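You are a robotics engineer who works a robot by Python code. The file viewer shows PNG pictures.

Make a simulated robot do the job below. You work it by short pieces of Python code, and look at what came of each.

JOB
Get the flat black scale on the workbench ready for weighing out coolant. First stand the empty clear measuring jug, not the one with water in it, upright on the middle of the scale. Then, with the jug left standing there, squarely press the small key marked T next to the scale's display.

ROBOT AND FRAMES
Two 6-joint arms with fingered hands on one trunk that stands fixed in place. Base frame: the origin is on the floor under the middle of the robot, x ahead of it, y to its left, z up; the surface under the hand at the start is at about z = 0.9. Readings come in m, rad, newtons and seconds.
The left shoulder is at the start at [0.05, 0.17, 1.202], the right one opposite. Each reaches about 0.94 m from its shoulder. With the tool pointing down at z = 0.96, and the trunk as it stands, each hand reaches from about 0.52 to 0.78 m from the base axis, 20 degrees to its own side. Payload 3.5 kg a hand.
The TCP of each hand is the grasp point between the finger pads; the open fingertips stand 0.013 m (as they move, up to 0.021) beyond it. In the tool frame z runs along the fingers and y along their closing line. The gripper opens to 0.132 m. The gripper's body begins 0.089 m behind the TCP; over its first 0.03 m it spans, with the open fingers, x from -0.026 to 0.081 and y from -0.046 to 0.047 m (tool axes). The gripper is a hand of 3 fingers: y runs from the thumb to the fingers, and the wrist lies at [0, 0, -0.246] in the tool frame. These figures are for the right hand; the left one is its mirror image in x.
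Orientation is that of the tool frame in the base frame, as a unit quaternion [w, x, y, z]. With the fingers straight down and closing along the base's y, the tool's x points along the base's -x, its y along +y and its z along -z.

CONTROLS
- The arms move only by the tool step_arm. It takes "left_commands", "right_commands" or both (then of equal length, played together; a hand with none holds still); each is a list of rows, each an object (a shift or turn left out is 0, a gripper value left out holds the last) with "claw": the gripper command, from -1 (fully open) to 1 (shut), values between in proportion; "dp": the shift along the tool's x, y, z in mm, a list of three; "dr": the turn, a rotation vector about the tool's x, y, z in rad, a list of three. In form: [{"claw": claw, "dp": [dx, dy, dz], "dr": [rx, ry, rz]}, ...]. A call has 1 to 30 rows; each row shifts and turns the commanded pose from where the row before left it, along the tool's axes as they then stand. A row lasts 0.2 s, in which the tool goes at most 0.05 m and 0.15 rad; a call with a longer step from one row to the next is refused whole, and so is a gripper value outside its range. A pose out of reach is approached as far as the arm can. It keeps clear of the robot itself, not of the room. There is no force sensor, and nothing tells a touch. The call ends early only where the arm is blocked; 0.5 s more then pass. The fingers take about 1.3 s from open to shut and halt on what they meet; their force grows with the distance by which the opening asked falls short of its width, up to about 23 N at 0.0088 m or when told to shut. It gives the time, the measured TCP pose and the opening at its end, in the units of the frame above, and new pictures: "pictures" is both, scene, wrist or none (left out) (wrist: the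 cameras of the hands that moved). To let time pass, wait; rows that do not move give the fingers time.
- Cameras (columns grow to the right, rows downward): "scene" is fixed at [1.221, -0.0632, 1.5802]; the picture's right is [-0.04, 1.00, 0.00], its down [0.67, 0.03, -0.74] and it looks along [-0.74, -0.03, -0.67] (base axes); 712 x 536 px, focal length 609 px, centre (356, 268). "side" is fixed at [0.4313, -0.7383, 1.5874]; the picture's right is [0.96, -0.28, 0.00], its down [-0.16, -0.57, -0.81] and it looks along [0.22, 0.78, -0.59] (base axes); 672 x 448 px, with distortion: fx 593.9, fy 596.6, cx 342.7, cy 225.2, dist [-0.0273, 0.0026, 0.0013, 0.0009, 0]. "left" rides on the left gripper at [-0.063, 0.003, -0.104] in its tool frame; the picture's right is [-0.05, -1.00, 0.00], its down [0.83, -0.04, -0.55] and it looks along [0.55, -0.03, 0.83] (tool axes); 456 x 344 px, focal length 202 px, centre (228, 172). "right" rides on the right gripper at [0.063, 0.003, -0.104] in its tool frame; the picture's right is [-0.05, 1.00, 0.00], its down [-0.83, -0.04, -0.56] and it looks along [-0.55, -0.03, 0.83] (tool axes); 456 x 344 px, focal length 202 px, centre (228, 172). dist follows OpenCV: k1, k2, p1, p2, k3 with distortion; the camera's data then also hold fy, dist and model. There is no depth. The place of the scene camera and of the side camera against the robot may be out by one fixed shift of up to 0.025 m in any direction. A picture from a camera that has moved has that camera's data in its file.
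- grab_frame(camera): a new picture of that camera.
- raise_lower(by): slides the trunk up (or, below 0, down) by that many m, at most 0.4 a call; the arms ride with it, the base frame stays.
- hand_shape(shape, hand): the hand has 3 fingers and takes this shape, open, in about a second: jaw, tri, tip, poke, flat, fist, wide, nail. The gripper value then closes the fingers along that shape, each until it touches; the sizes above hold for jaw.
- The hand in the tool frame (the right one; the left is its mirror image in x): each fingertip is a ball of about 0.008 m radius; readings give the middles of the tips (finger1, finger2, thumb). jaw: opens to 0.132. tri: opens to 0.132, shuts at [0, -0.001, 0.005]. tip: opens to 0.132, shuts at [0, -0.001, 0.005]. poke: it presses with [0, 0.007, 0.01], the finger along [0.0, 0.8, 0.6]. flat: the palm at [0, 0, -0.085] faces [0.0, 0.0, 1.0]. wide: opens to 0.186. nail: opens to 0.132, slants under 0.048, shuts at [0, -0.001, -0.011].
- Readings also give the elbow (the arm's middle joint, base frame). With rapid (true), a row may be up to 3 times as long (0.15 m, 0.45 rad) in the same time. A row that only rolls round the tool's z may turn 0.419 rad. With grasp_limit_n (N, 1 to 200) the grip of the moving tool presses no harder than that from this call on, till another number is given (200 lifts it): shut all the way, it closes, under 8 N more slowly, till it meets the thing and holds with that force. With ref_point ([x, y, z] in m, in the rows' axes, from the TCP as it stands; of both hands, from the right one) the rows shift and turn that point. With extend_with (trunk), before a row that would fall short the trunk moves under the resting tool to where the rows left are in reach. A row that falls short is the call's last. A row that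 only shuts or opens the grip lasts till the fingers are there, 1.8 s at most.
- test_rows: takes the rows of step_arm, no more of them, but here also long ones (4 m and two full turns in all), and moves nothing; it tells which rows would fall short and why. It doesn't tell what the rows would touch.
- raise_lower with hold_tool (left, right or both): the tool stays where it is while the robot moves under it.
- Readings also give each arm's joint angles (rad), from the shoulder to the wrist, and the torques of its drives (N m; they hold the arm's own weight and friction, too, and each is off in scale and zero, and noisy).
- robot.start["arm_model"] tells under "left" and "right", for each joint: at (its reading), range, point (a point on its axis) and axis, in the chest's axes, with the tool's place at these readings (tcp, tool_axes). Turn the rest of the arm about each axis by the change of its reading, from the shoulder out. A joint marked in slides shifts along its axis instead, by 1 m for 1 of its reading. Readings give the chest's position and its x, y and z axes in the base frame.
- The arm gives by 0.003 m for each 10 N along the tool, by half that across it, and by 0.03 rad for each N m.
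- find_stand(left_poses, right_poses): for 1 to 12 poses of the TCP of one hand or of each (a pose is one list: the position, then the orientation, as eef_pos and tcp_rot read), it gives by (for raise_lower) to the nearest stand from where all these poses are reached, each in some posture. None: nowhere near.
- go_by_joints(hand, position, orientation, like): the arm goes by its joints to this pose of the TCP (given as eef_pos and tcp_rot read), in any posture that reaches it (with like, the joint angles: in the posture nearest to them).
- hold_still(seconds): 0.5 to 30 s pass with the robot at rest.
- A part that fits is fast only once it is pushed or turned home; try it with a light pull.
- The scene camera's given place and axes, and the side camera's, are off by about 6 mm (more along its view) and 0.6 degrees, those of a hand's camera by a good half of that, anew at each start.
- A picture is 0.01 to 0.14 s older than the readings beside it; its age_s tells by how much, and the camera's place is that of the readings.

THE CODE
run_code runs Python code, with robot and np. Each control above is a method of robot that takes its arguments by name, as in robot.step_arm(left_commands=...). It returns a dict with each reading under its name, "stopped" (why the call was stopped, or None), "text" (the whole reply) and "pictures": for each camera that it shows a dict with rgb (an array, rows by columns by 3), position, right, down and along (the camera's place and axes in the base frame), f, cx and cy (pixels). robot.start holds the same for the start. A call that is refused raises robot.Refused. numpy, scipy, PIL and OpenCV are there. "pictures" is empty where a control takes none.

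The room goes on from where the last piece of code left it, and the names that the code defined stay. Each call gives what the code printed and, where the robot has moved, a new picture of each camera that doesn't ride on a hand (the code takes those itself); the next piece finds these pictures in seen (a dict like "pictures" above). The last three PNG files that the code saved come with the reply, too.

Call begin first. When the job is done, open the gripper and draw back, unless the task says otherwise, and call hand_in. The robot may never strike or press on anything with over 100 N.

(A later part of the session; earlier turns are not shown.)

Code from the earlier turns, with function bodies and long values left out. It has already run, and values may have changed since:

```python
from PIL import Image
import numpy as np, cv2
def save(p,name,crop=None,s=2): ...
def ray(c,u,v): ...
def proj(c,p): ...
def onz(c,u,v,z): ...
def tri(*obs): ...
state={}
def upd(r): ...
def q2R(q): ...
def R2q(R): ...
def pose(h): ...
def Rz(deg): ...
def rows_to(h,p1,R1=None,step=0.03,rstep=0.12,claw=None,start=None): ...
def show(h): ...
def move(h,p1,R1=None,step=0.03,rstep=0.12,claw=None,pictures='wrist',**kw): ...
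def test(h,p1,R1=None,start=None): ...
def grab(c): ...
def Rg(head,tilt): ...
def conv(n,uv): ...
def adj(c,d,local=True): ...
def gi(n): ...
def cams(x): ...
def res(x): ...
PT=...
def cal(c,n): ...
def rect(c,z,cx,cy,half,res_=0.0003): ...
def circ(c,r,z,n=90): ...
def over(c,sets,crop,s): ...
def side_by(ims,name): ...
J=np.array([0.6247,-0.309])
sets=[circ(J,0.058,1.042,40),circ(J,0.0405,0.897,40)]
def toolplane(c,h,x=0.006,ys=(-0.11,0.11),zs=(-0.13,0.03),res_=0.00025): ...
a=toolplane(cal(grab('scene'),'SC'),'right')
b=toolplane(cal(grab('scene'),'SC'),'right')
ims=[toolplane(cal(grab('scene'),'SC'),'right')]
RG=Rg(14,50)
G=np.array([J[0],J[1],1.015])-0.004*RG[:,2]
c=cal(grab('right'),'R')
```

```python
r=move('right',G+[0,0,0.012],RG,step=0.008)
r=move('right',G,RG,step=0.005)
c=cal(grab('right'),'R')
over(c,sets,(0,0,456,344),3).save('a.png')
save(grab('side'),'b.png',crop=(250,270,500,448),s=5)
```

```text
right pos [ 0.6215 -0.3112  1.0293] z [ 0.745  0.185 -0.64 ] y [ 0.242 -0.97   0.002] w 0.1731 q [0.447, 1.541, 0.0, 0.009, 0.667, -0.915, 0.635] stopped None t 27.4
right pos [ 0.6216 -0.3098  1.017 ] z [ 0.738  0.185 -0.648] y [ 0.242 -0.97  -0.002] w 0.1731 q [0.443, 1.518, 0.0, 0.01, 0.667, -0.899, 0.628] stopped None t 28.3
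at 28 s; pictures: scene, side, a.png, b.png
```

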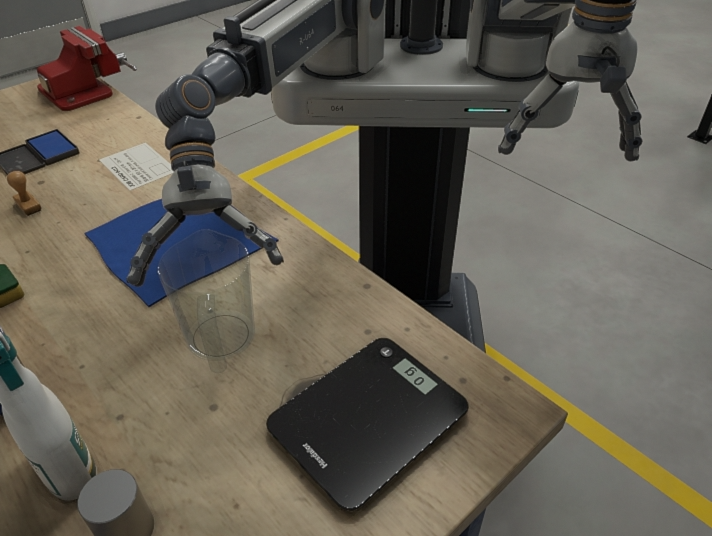

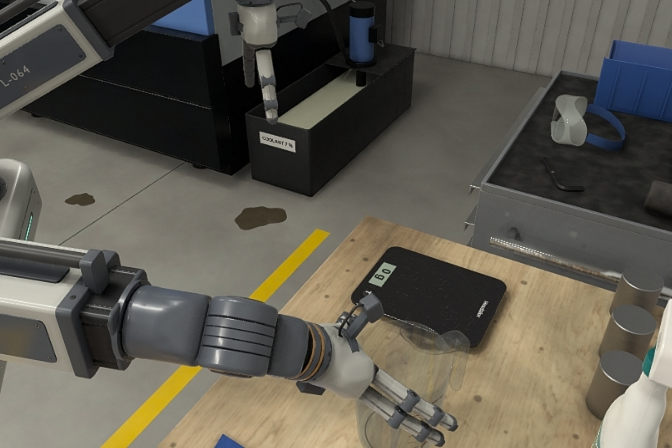

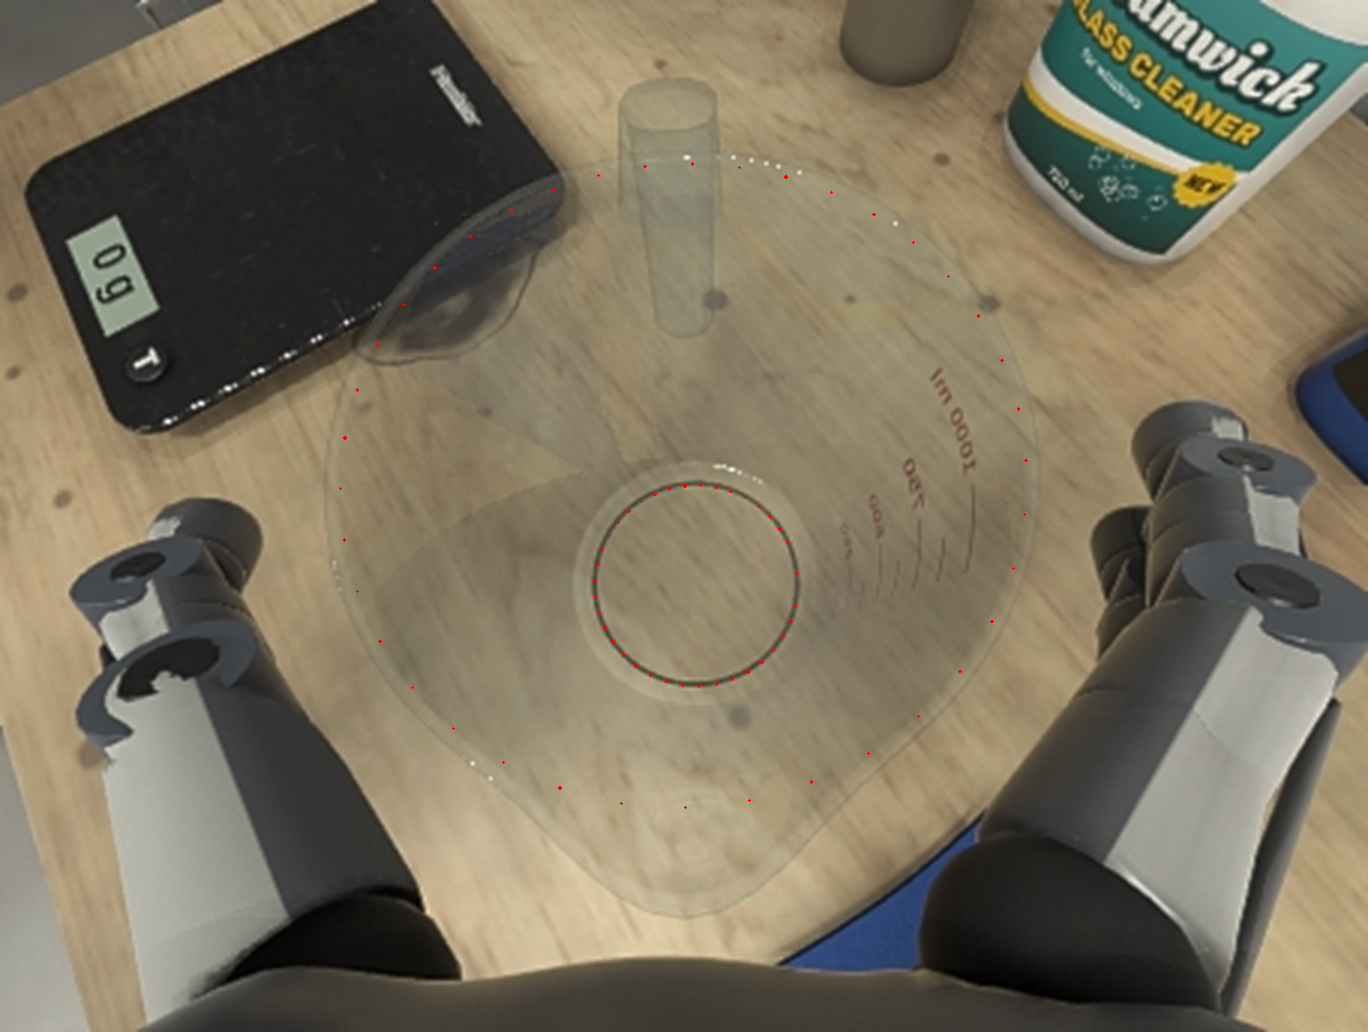

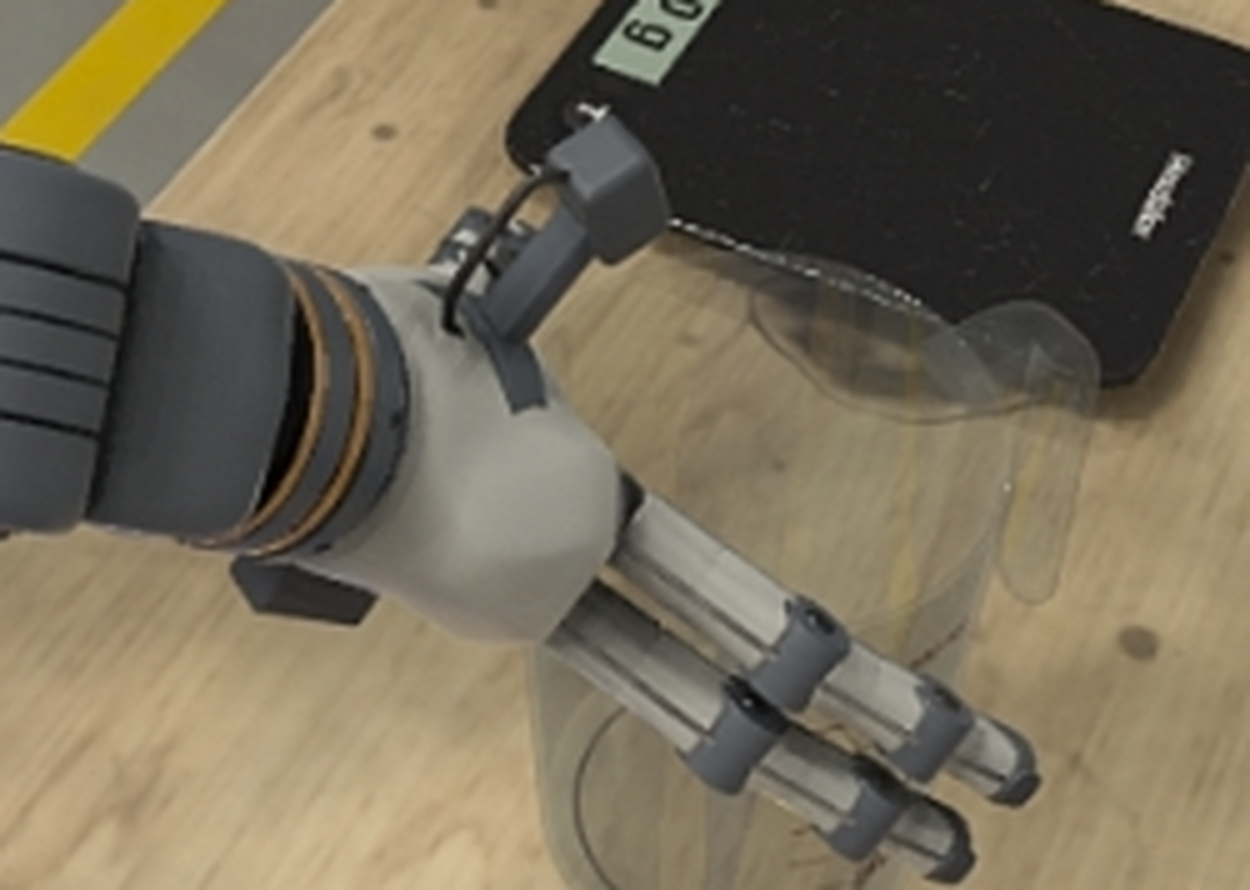

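```python
pre=c
rows=[{'claw':float(v)} for v in (-0.6,-0.45,-0.35)]
upd(robot.step_arm(right_commands=rows,grasp_limit_n=7));show('right');print(state['right_fingertips'])
upd(robot.step_arm(right_commands=[{'claw':1},{},{}],grasp_limit_n=7));show('right');print(state['right_fingertips'])
c=cal(grab('right'),'R')
sets=[circ(J,0.059,1.045,40),circ(J,0.0405,0.897,40)]
over(c,sets,(0,0,456,344),3).save('a.png')
over(cal(grab('scene'),'SC'),sets,(110,180,310,385),5).save('b.png')
```

```text
right pos [ 0.6214 -0.3101  1.0169] z [ 0.738  0.185 -0.648] y [ 0.242 -0.97  -0.002] w 0.1257 q [0.443, 1.517, 0.0, 0.01, 0.667, -0.899, 0.627] stopped None t 30.8
[[0.0122, 0.0713, 0.005], [-0.0119, 0.0717, 0.005], [0.0004, -0.0722, 0.0034]]
right pos [ 0.6215 -0.31    1.0166] z [ 0.738  0.185 -0.648] y [ 0.242 -0.97  -0.002] w 0.1115 q [0.443, 1.517, 0.0, 0.01, 0.667, -0.899, 0.627] stopped None t 32.2
[[0.0124, 0.0625, 0.0052], [-0.0119, 0.0631, 0.005], [0.0002, -0.0653, 0.0051]]
at 32 s; pictures: scene, side, a.png, b.png
```

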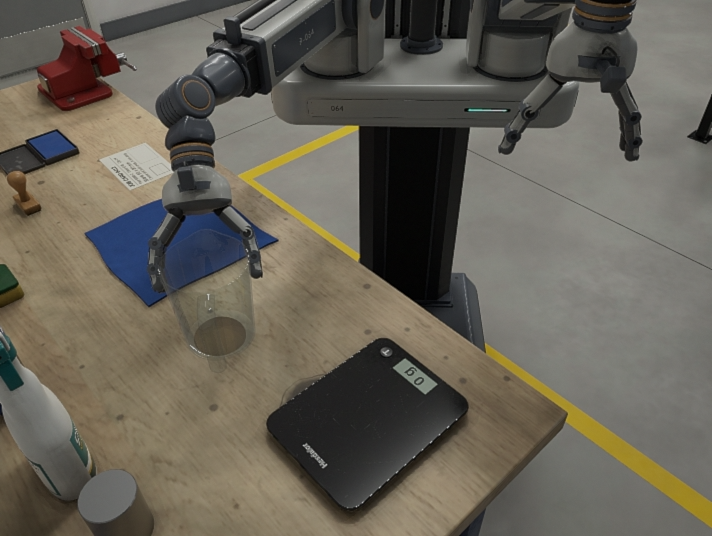

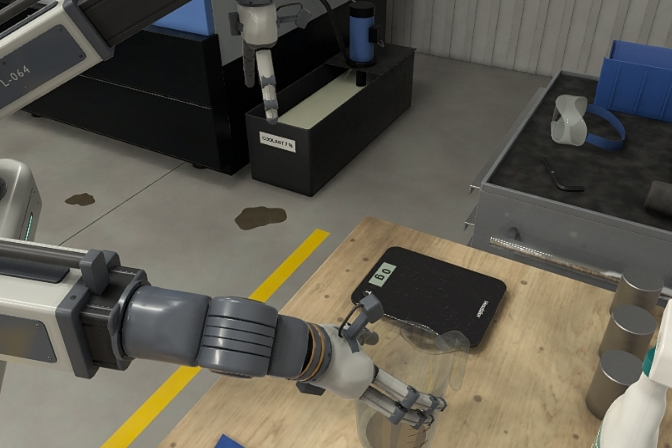

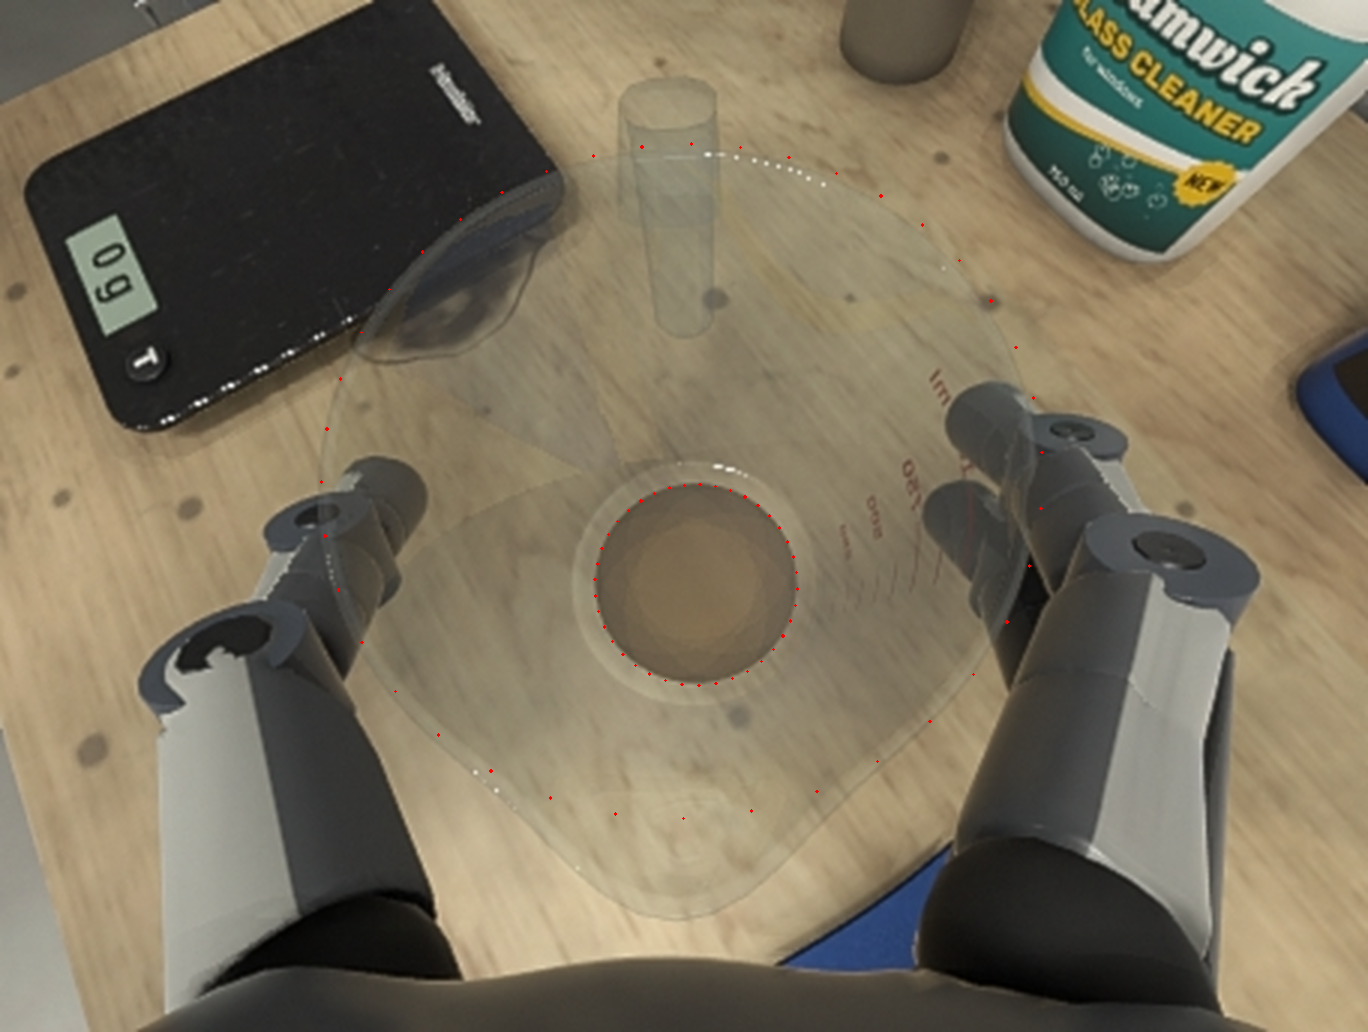

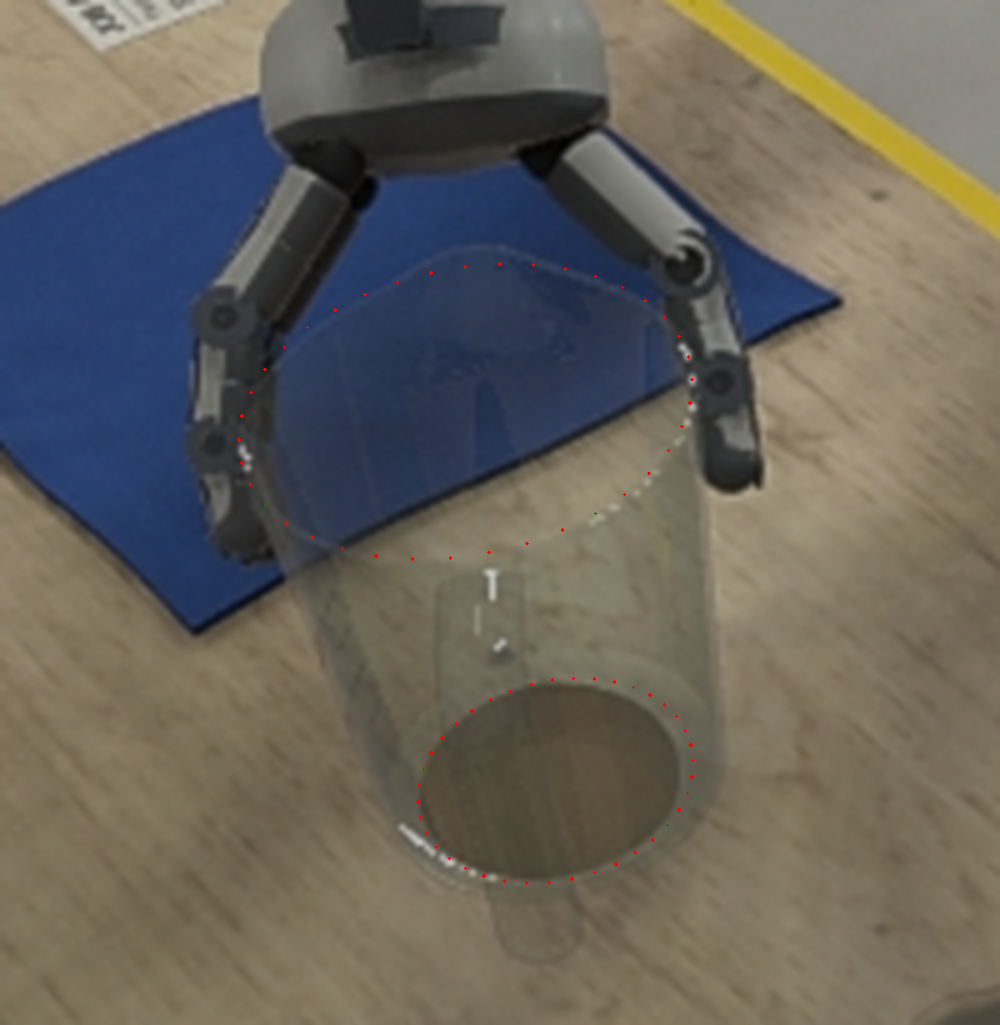

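```python
upd(robot.step_arm(right_commands=[{'claw':1},{}],grasp_limit_n=12));show('right')
pg,Rgm=pose('right')
def jug_sets(h='right'):
    p,R_=pose(h)
    return [p+((S-pg)@Rgm)@R_.T for S in [circ(J,0.0585,1.044,40),circ(J,0.0405,0.897,40)]]
r=move('right',pg+[0,0,0.02],Rgm,step=0.005)
r=move('right',pg+[0,0,0.06],Rgm,step=0.01)
print(state['right_fingertips'])
over(cal(grab('right'),'R'),jug_sets(),(0,0,456,344),3).save('a.png')
over(cal(grab('scene'),'SC'),jug_sets(),(100,150,310,385),5).save('b.png')
```

```text
right pos [ 0.6215 -0.31    1.0166] z [ 0.738  0.185 -0.648] y [ 0.242 -0.97  -0.002] w 0.1108 q [0.443, 1.517, 0.0, 0.01, 0.667, -0.899, 0.628] stopped None t 32.7
right pos [ 0.622  -0.3094  1.0365] z [ 0.738  0.186 -0.648] y [ 0.243 -0.97  -0.001] w 0.1104 q [0.443, 1.564, 0.0, 0.01, 0.644, -0.937, 0.665] stopped None t 34.0
right pos [ 0.6217 -0.3087  1.0792] z [ 0.739  0.184 -0.649] y [ 0.241 -0.971 -0.   ] w 0.1104 q [0.443, 1.658, 0.0, 0.012, 0.607, -1.014, 0.73] stopped None t 35.5
[[0.0124, 0.0625, 0.0052], [-0.0119, 0.0631, 0.005], [0.0001, -0.0639, 0.0055]]
at 35 s; pictures: scene, side, a.png, b.png
```

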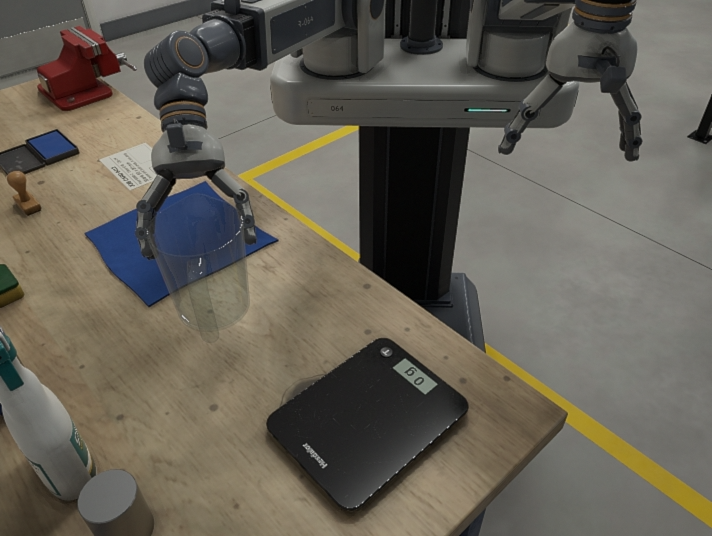

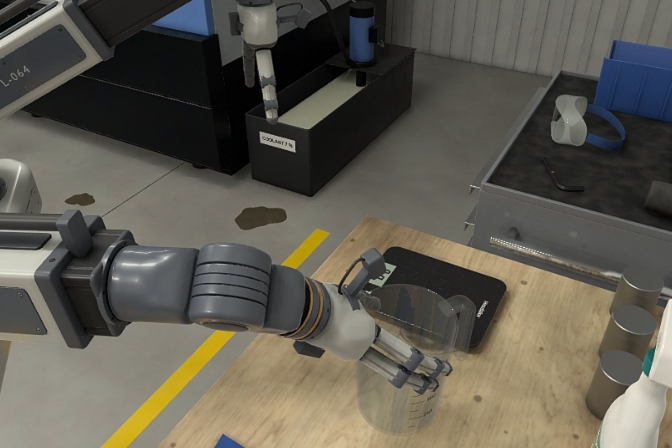

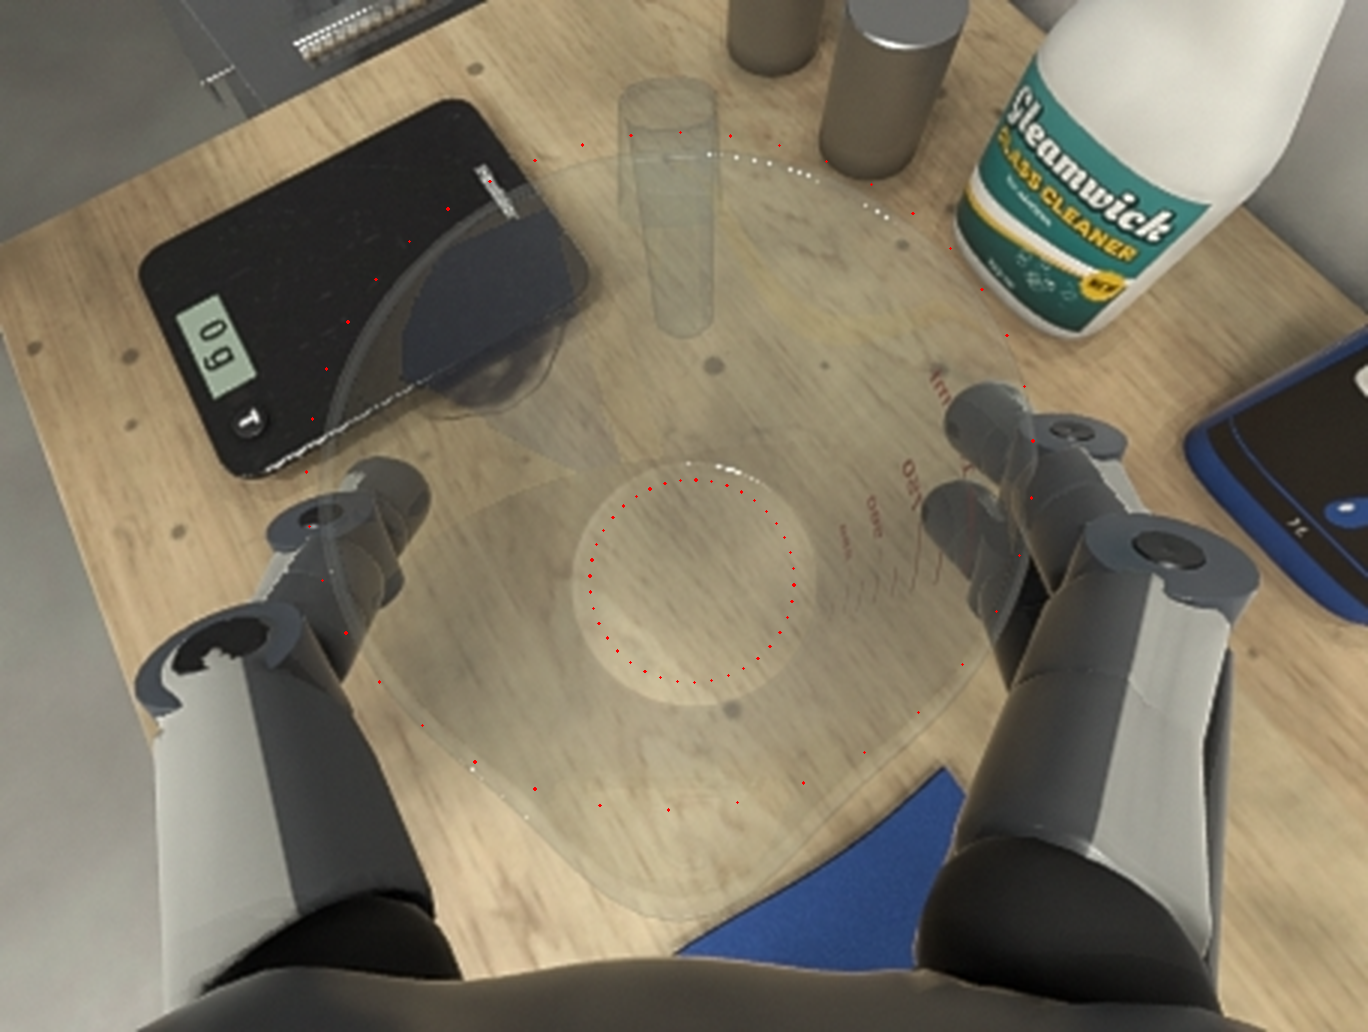

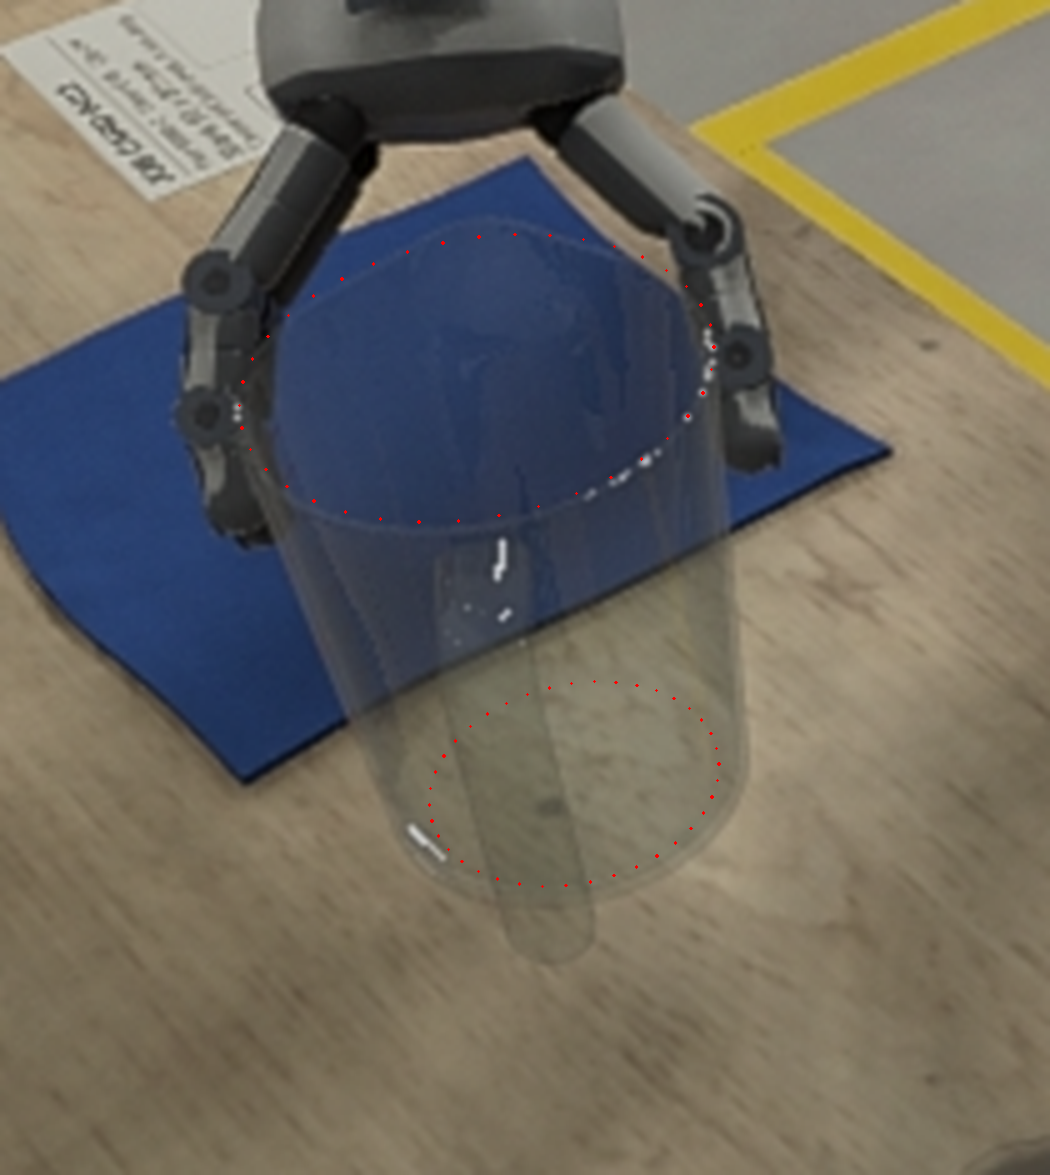

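```python
def settle(h='right'):
    upd(robot.hold_still(seconds=0.5)); show(h)
settle()
SCL=np.array([0.7635,-0.086])
RP=Rz(26)@Rgm
off=Rz(26)@(pg-np.array([J[0],J[1],0.897]))
PL=np.array([SCL[0],SCL[1],0.915])+off
print(PL)
test('right',PL+[0,0,0.04],RP)
r=move('right',PL+[0,0,0.04],RP,step=0.015,rstep=0.05)
settle()
def scale_sets(): return [circ(SCL,0.0405,0.915,16),np.array([[SCL[0],SCL[1],0.915],PT['key'],PT['d1'],PT['d2'],PT['d3'],PT['d4']])]
over(cal(grab('right'),'R'),jug_sets()+scale_sets(),(0,0,456,344),3).save('a.png')
over(cal(grab('scene'),'SC'),jug_sets()+scale_sets(),(250,220,490,520),4).save('b.png')
```

```text
right pos [ 0.6218 -0.3086  1.0792] z [ 0.74   0.185 -0.647] y [ 0.241 -0.97  -0.002] w 0.1104 q [0.443, 1.658, 0.0, 0.012, 0.607, -1.012, 0.73] stopped None t 36.0
[ 0.76106223 -0.08830158  1.0346    ]
every row is in reach
right fingertips at the last pose, as now bent (base frame): [[0.81, -0.131, 1.079], [0.797, -0.14, 1.061], [0.723, -0.038, 1.07]]
right pos [ 0.7607 -0.089   1.0722] z [ 0.583  0.486 -0.651] y [ 0.641 -0.767  0.001] w 0.1104 q [0.068, 1.627, 0.0, 0.148, 0.658, -1.033, 0.635] stopped None t 40.1
right pos [ 0.7607 -0.089   1.0721] z [ 0.583  0.486 -0.651] y [ 0.641 -0.767  0.001] w 0.1104 q [0.07, 1.627, 0.0, 0.148, 0.66, -1.033, 0.634] stopped None t 40.6
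at 41 s; pictures: scene, side, a.png, b.png
```

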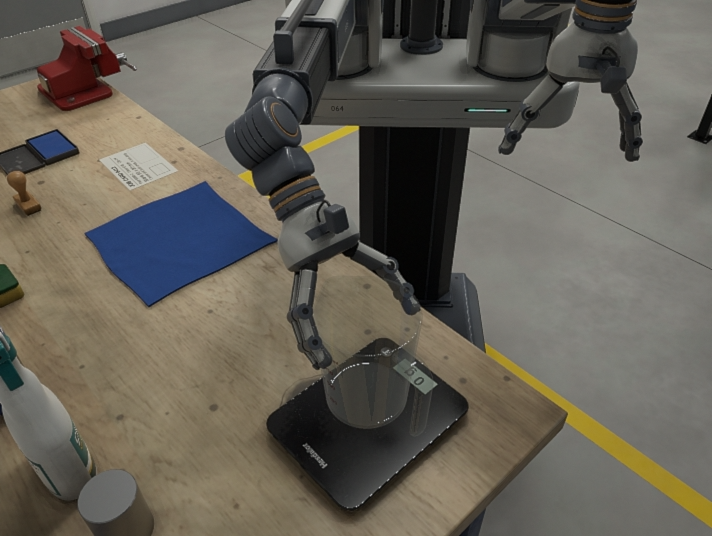

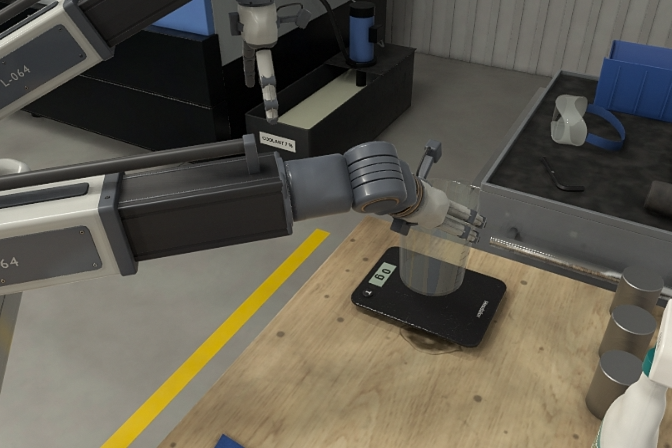

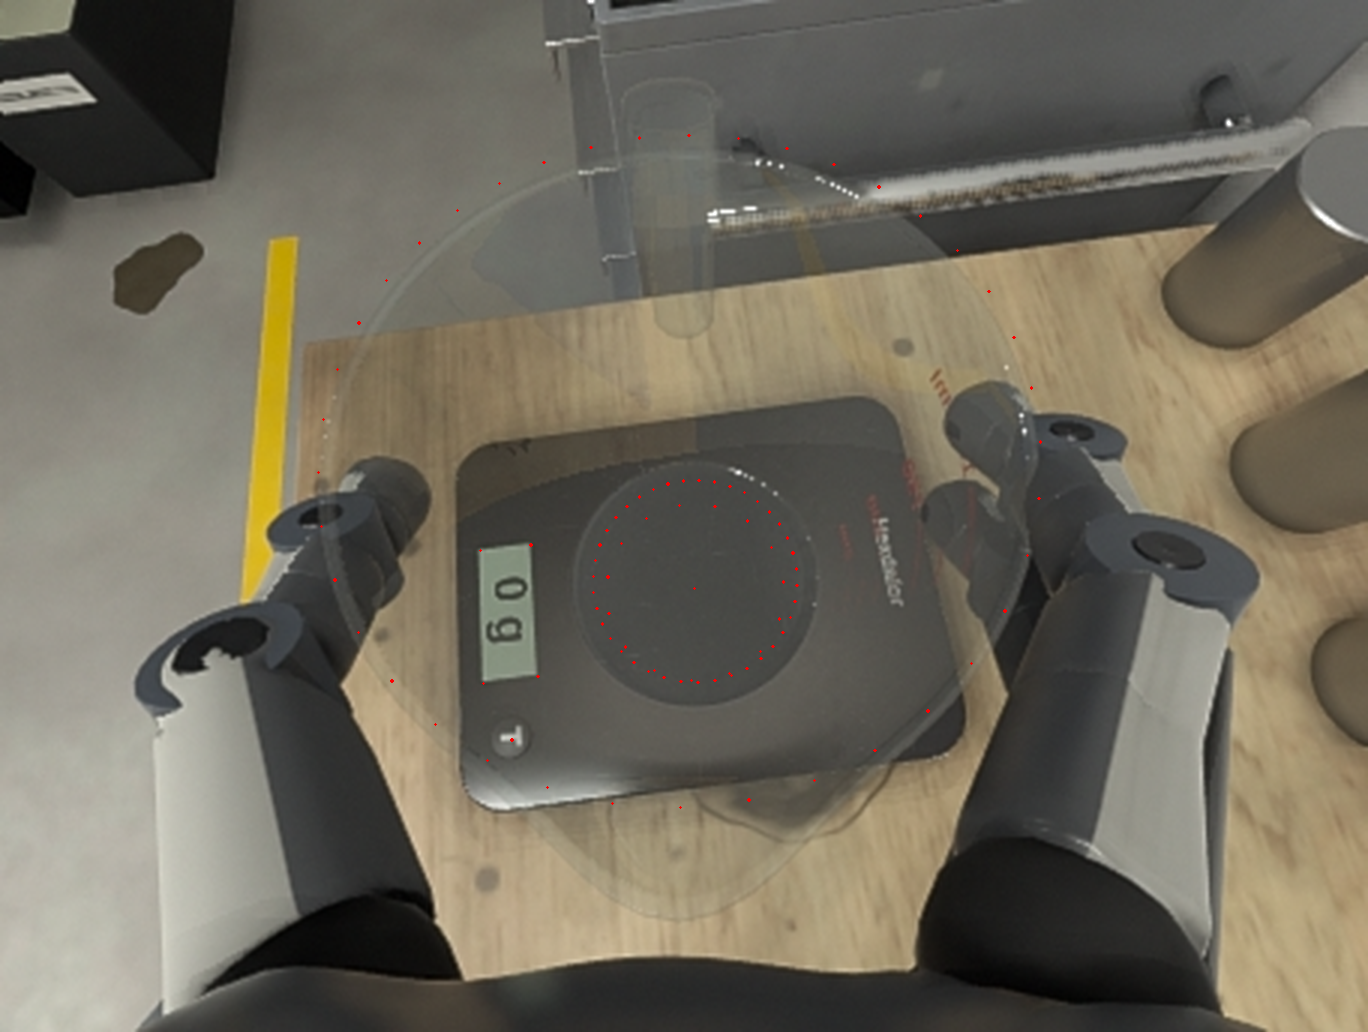

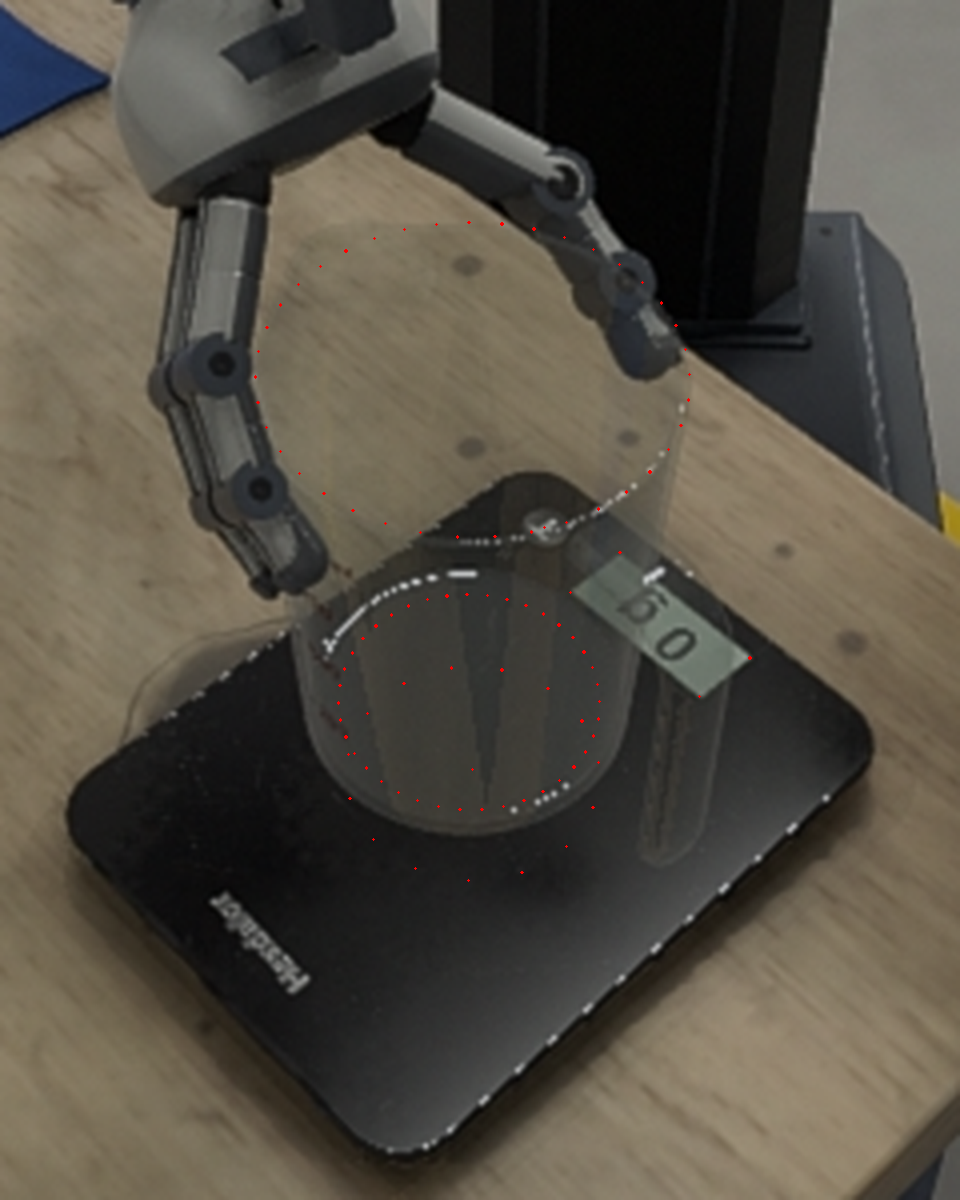

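```python
def rel(h,d,step=0.005,**kw):
    p,R_=pose(h); return move(h,p+np.array(d),R_,step=step,**kw)
def disp(c,s=0.0004):
    # rectified display, upright
    o=(PT['d1']+PT['d2']+PT['d3']+PT['d4'])/4; ex=PT['d2']-PT['d1'];ex[2]=0;ex/=np.linalg.norm(ex); ey=np.array([ex[1],-ex[0],0])
    U,V=np.meshgrid(np.arange(-0.045,0.075,s),np.arange(-0.025,0.025,s))
    uv=proj(c,o+U.ravel()[:,None]*ex+V.ravel()[:,None]*ey).reshape(*U.shape,2)-.5
    return Image.fromarray(cv2.remap(np.asarray(c['rgb']).astype(np.uint8),uv[...,0].astype(np.float32),uv[...,1].astype(np.float32),cv2.INTER_CUBIC))
p,_=pose('right')
rel('right',[PL[0]-p[0],PL[1]-p[1],-0.032],step=0.006)
ims=[disp(cal(grab('scene'),'SC'))]
rel('right',[0,0,-0.003],step=0.001);settle()
ims.append(disp(cal(grab('scene'),'SC')))
side_by(ims,'d.png')
over(cal(grab('scene'),'SC'),jug_sets()+scale_sets(),(250,220,490,520),4).save('b.png')
```

```text
right pos [ 0.7612 -0.088   1.0406] z [ 0.582  0.488 -0.651] y [ 0.643 -0.766  0.   ] w 0.1101 q [0.066, 1.573, 0.0, 0.147, 0.679, -0.99, 0.595] stopped None t 42.4
right pos [ 0.7613 -0.0882  1.0369] z [ 0.583  0.486 -0.651] y [ 0.641 -0.767  0.001] w 0.1101 q [0.068, 1.566, 0.0, 0.147, 0.682, -0.986, 0.592] stopped None t 43.5
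right pos [ 0.7613 -0.0882  1.0369] z [ 0.583  0.486 -0.651] y [ 0.641 -0.767  0.001] w 0.1101 q [0.068, 1.566, 0.0, 0.147, 0.682, -0.984, 0.592] stopped None t 44.0
at 44 s; pictures: scene, side, d.png, b.png
```

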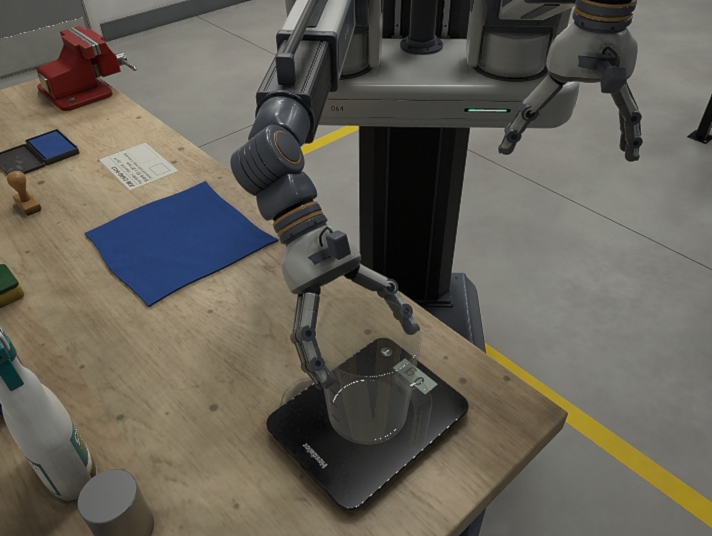

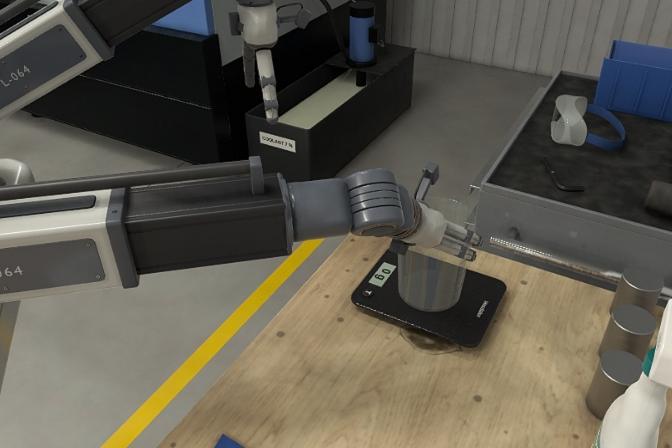

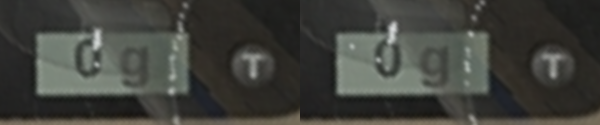

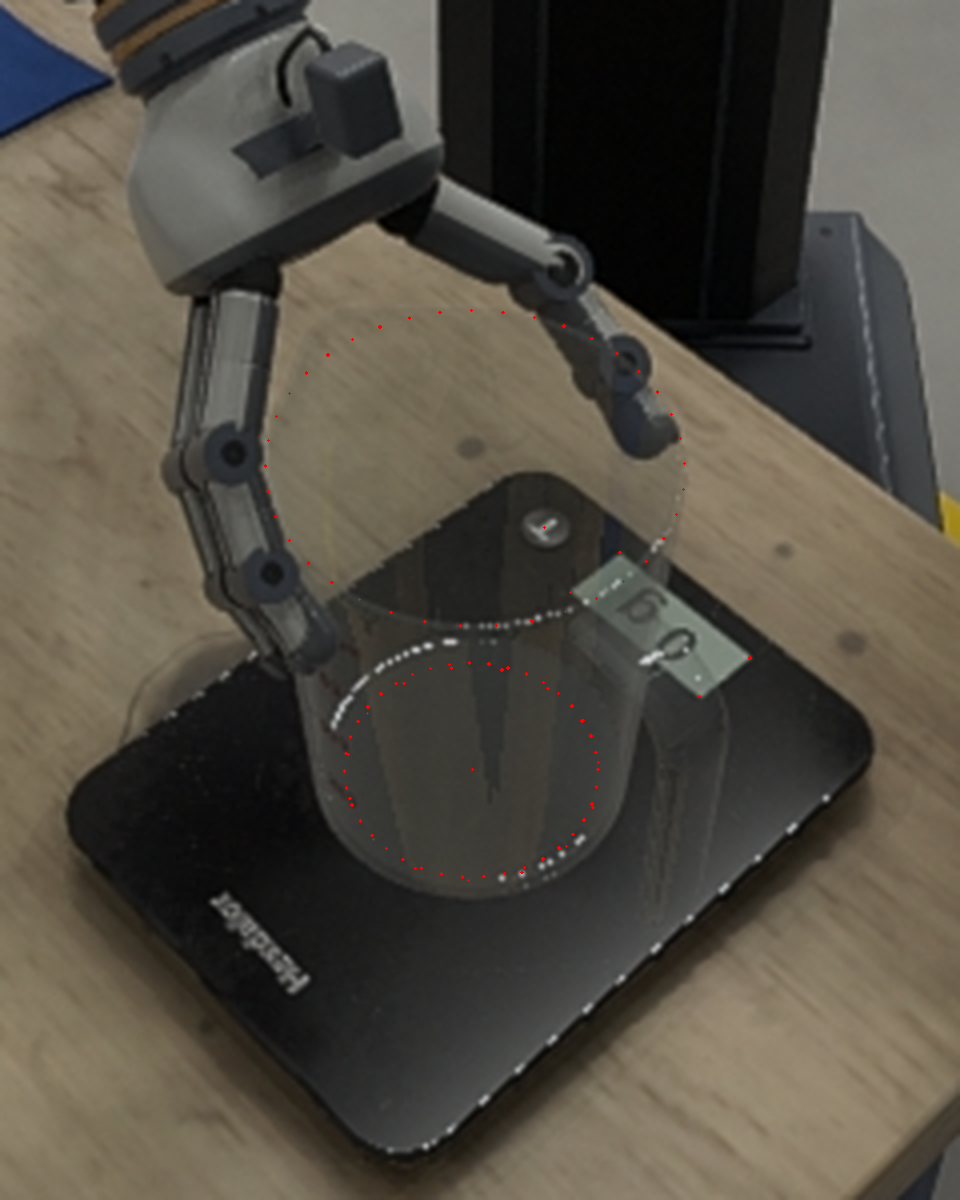

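```python
ims=[]
for i in range(3):
    rel('right',[0,0,-0.001],step=0.001);upd(robot.hold_still(seconds=0.5))
    ims.append(disp(cal(grab('side'),'SD'),0.0003))
side_by(ims,'d.png')
```

```text
right pos [ 0.7626 -0.0886  1.0357] z [ 0.583  0.486 -0.651] y [ 0.641 -0.767  0.001] w 0.1101 q [0.068, 1.564, 0.0, 0.148, 0.682, -0.984, 0.59] stopped None t 44.6
right pos [ 0.762  -0.0878  1.0347] z [ 0.583  0.486 -0.651] y [ 0.641 -0.767  0.001] w 0.1101 q [0.068, 1.562, 0.0, 0.148, 0.684, -0.983, 0.588] stopped None t 45.5
right pos [ 0.7621 -0.0878  1.0346] z [ 0.584  0.489 -0.648] y [ 0.642 -0.767  0.   ] w 0.1101 q [0.068, 1.562, 0.0, 0.148, 0.684, -0.981, 0.588] stopped None t 46.4
at 47 s; pictures: scene, side, d.png
```

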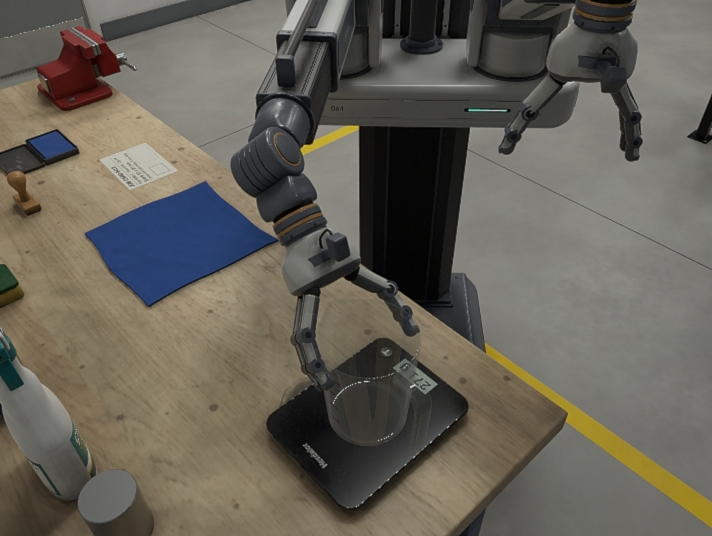

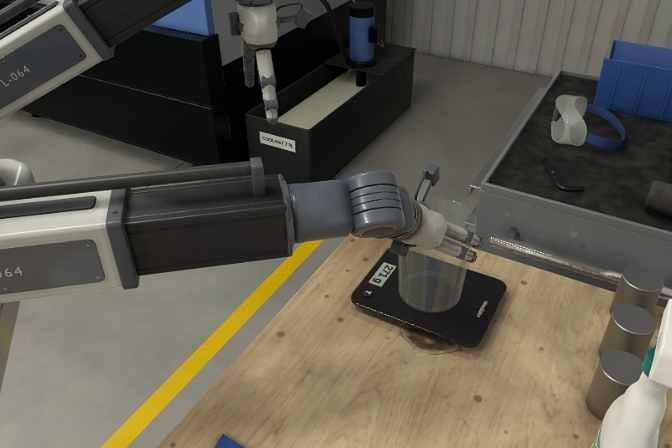

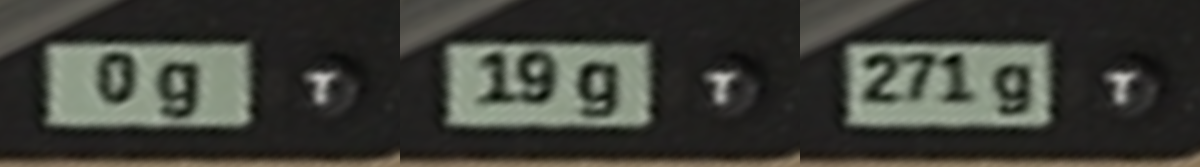

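```python
upd(robot.step_arm(right_commands=[{'claw':float(v)} for v in (-0.22,-0.3,-0.4,-0.5,-0.6,-0.7,-0.85)]+[{'claw':-0.85}]));show('right');print(state['right_fingertips'])
ims=[disp(cal(grab('side'),'SD'),0.0003)]
placed=[circ(SCL,0.0585,1.062,40),circ(SCL,0.0485,0.917,40)]
over(cal(grab('right'),'R'),placed+scale_sets()[1:],(0,0,456,344),3).save('a.png')
if state['right_gripper_width']>0.16:
    rel('right',[0,0,0.10],step=0.012);settle()
ims.append(disp(cal(grab('side'),'SD'),0.0003))
side_by(ims,'d.png')
over(cal(grab('right'),'R'),placed+scale_sets()[1:],(0,0,456,344),3).save('b.png')
```

```text
right pos [ 0.7621 -0.0879  1.0342] z [ 0.584  0.489 -0.648] y [ 0.642 -0.767  0.   ] w 0.1715 q [0.068, 1.562, 0.0, 0.148, 0.684, -0.981, 0.586] stopped None t 55.1
[[0.0121, 0.0941, -0.0065], [-0.0117, 0.0935, -0.0072], [0.0002, -0.0953, -0.0096]]
right pos [ 0.7612 -0.0883  1.1353] z [ 0.581  0.488 -0.652] y [ 0.643 -0.766 -0.   ] w 0.1716 q [0.07, 1.737, 0.0, 0.155, 0.623, -1.122, 0.709] stopped None t 57.3
right pos [ 0.7612 -0.0883  1.1352] z [ 0.584  0.486 -0.649] y [ 0.641 -0.768  0.002] w 0.1716 q [0.07, 1.737, 0.0, 0.155, 0.625, -1.121, 0.709] stopped None t 57.8
at 58 s; pictures: scene, side, a.png, d.png, b.png
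```

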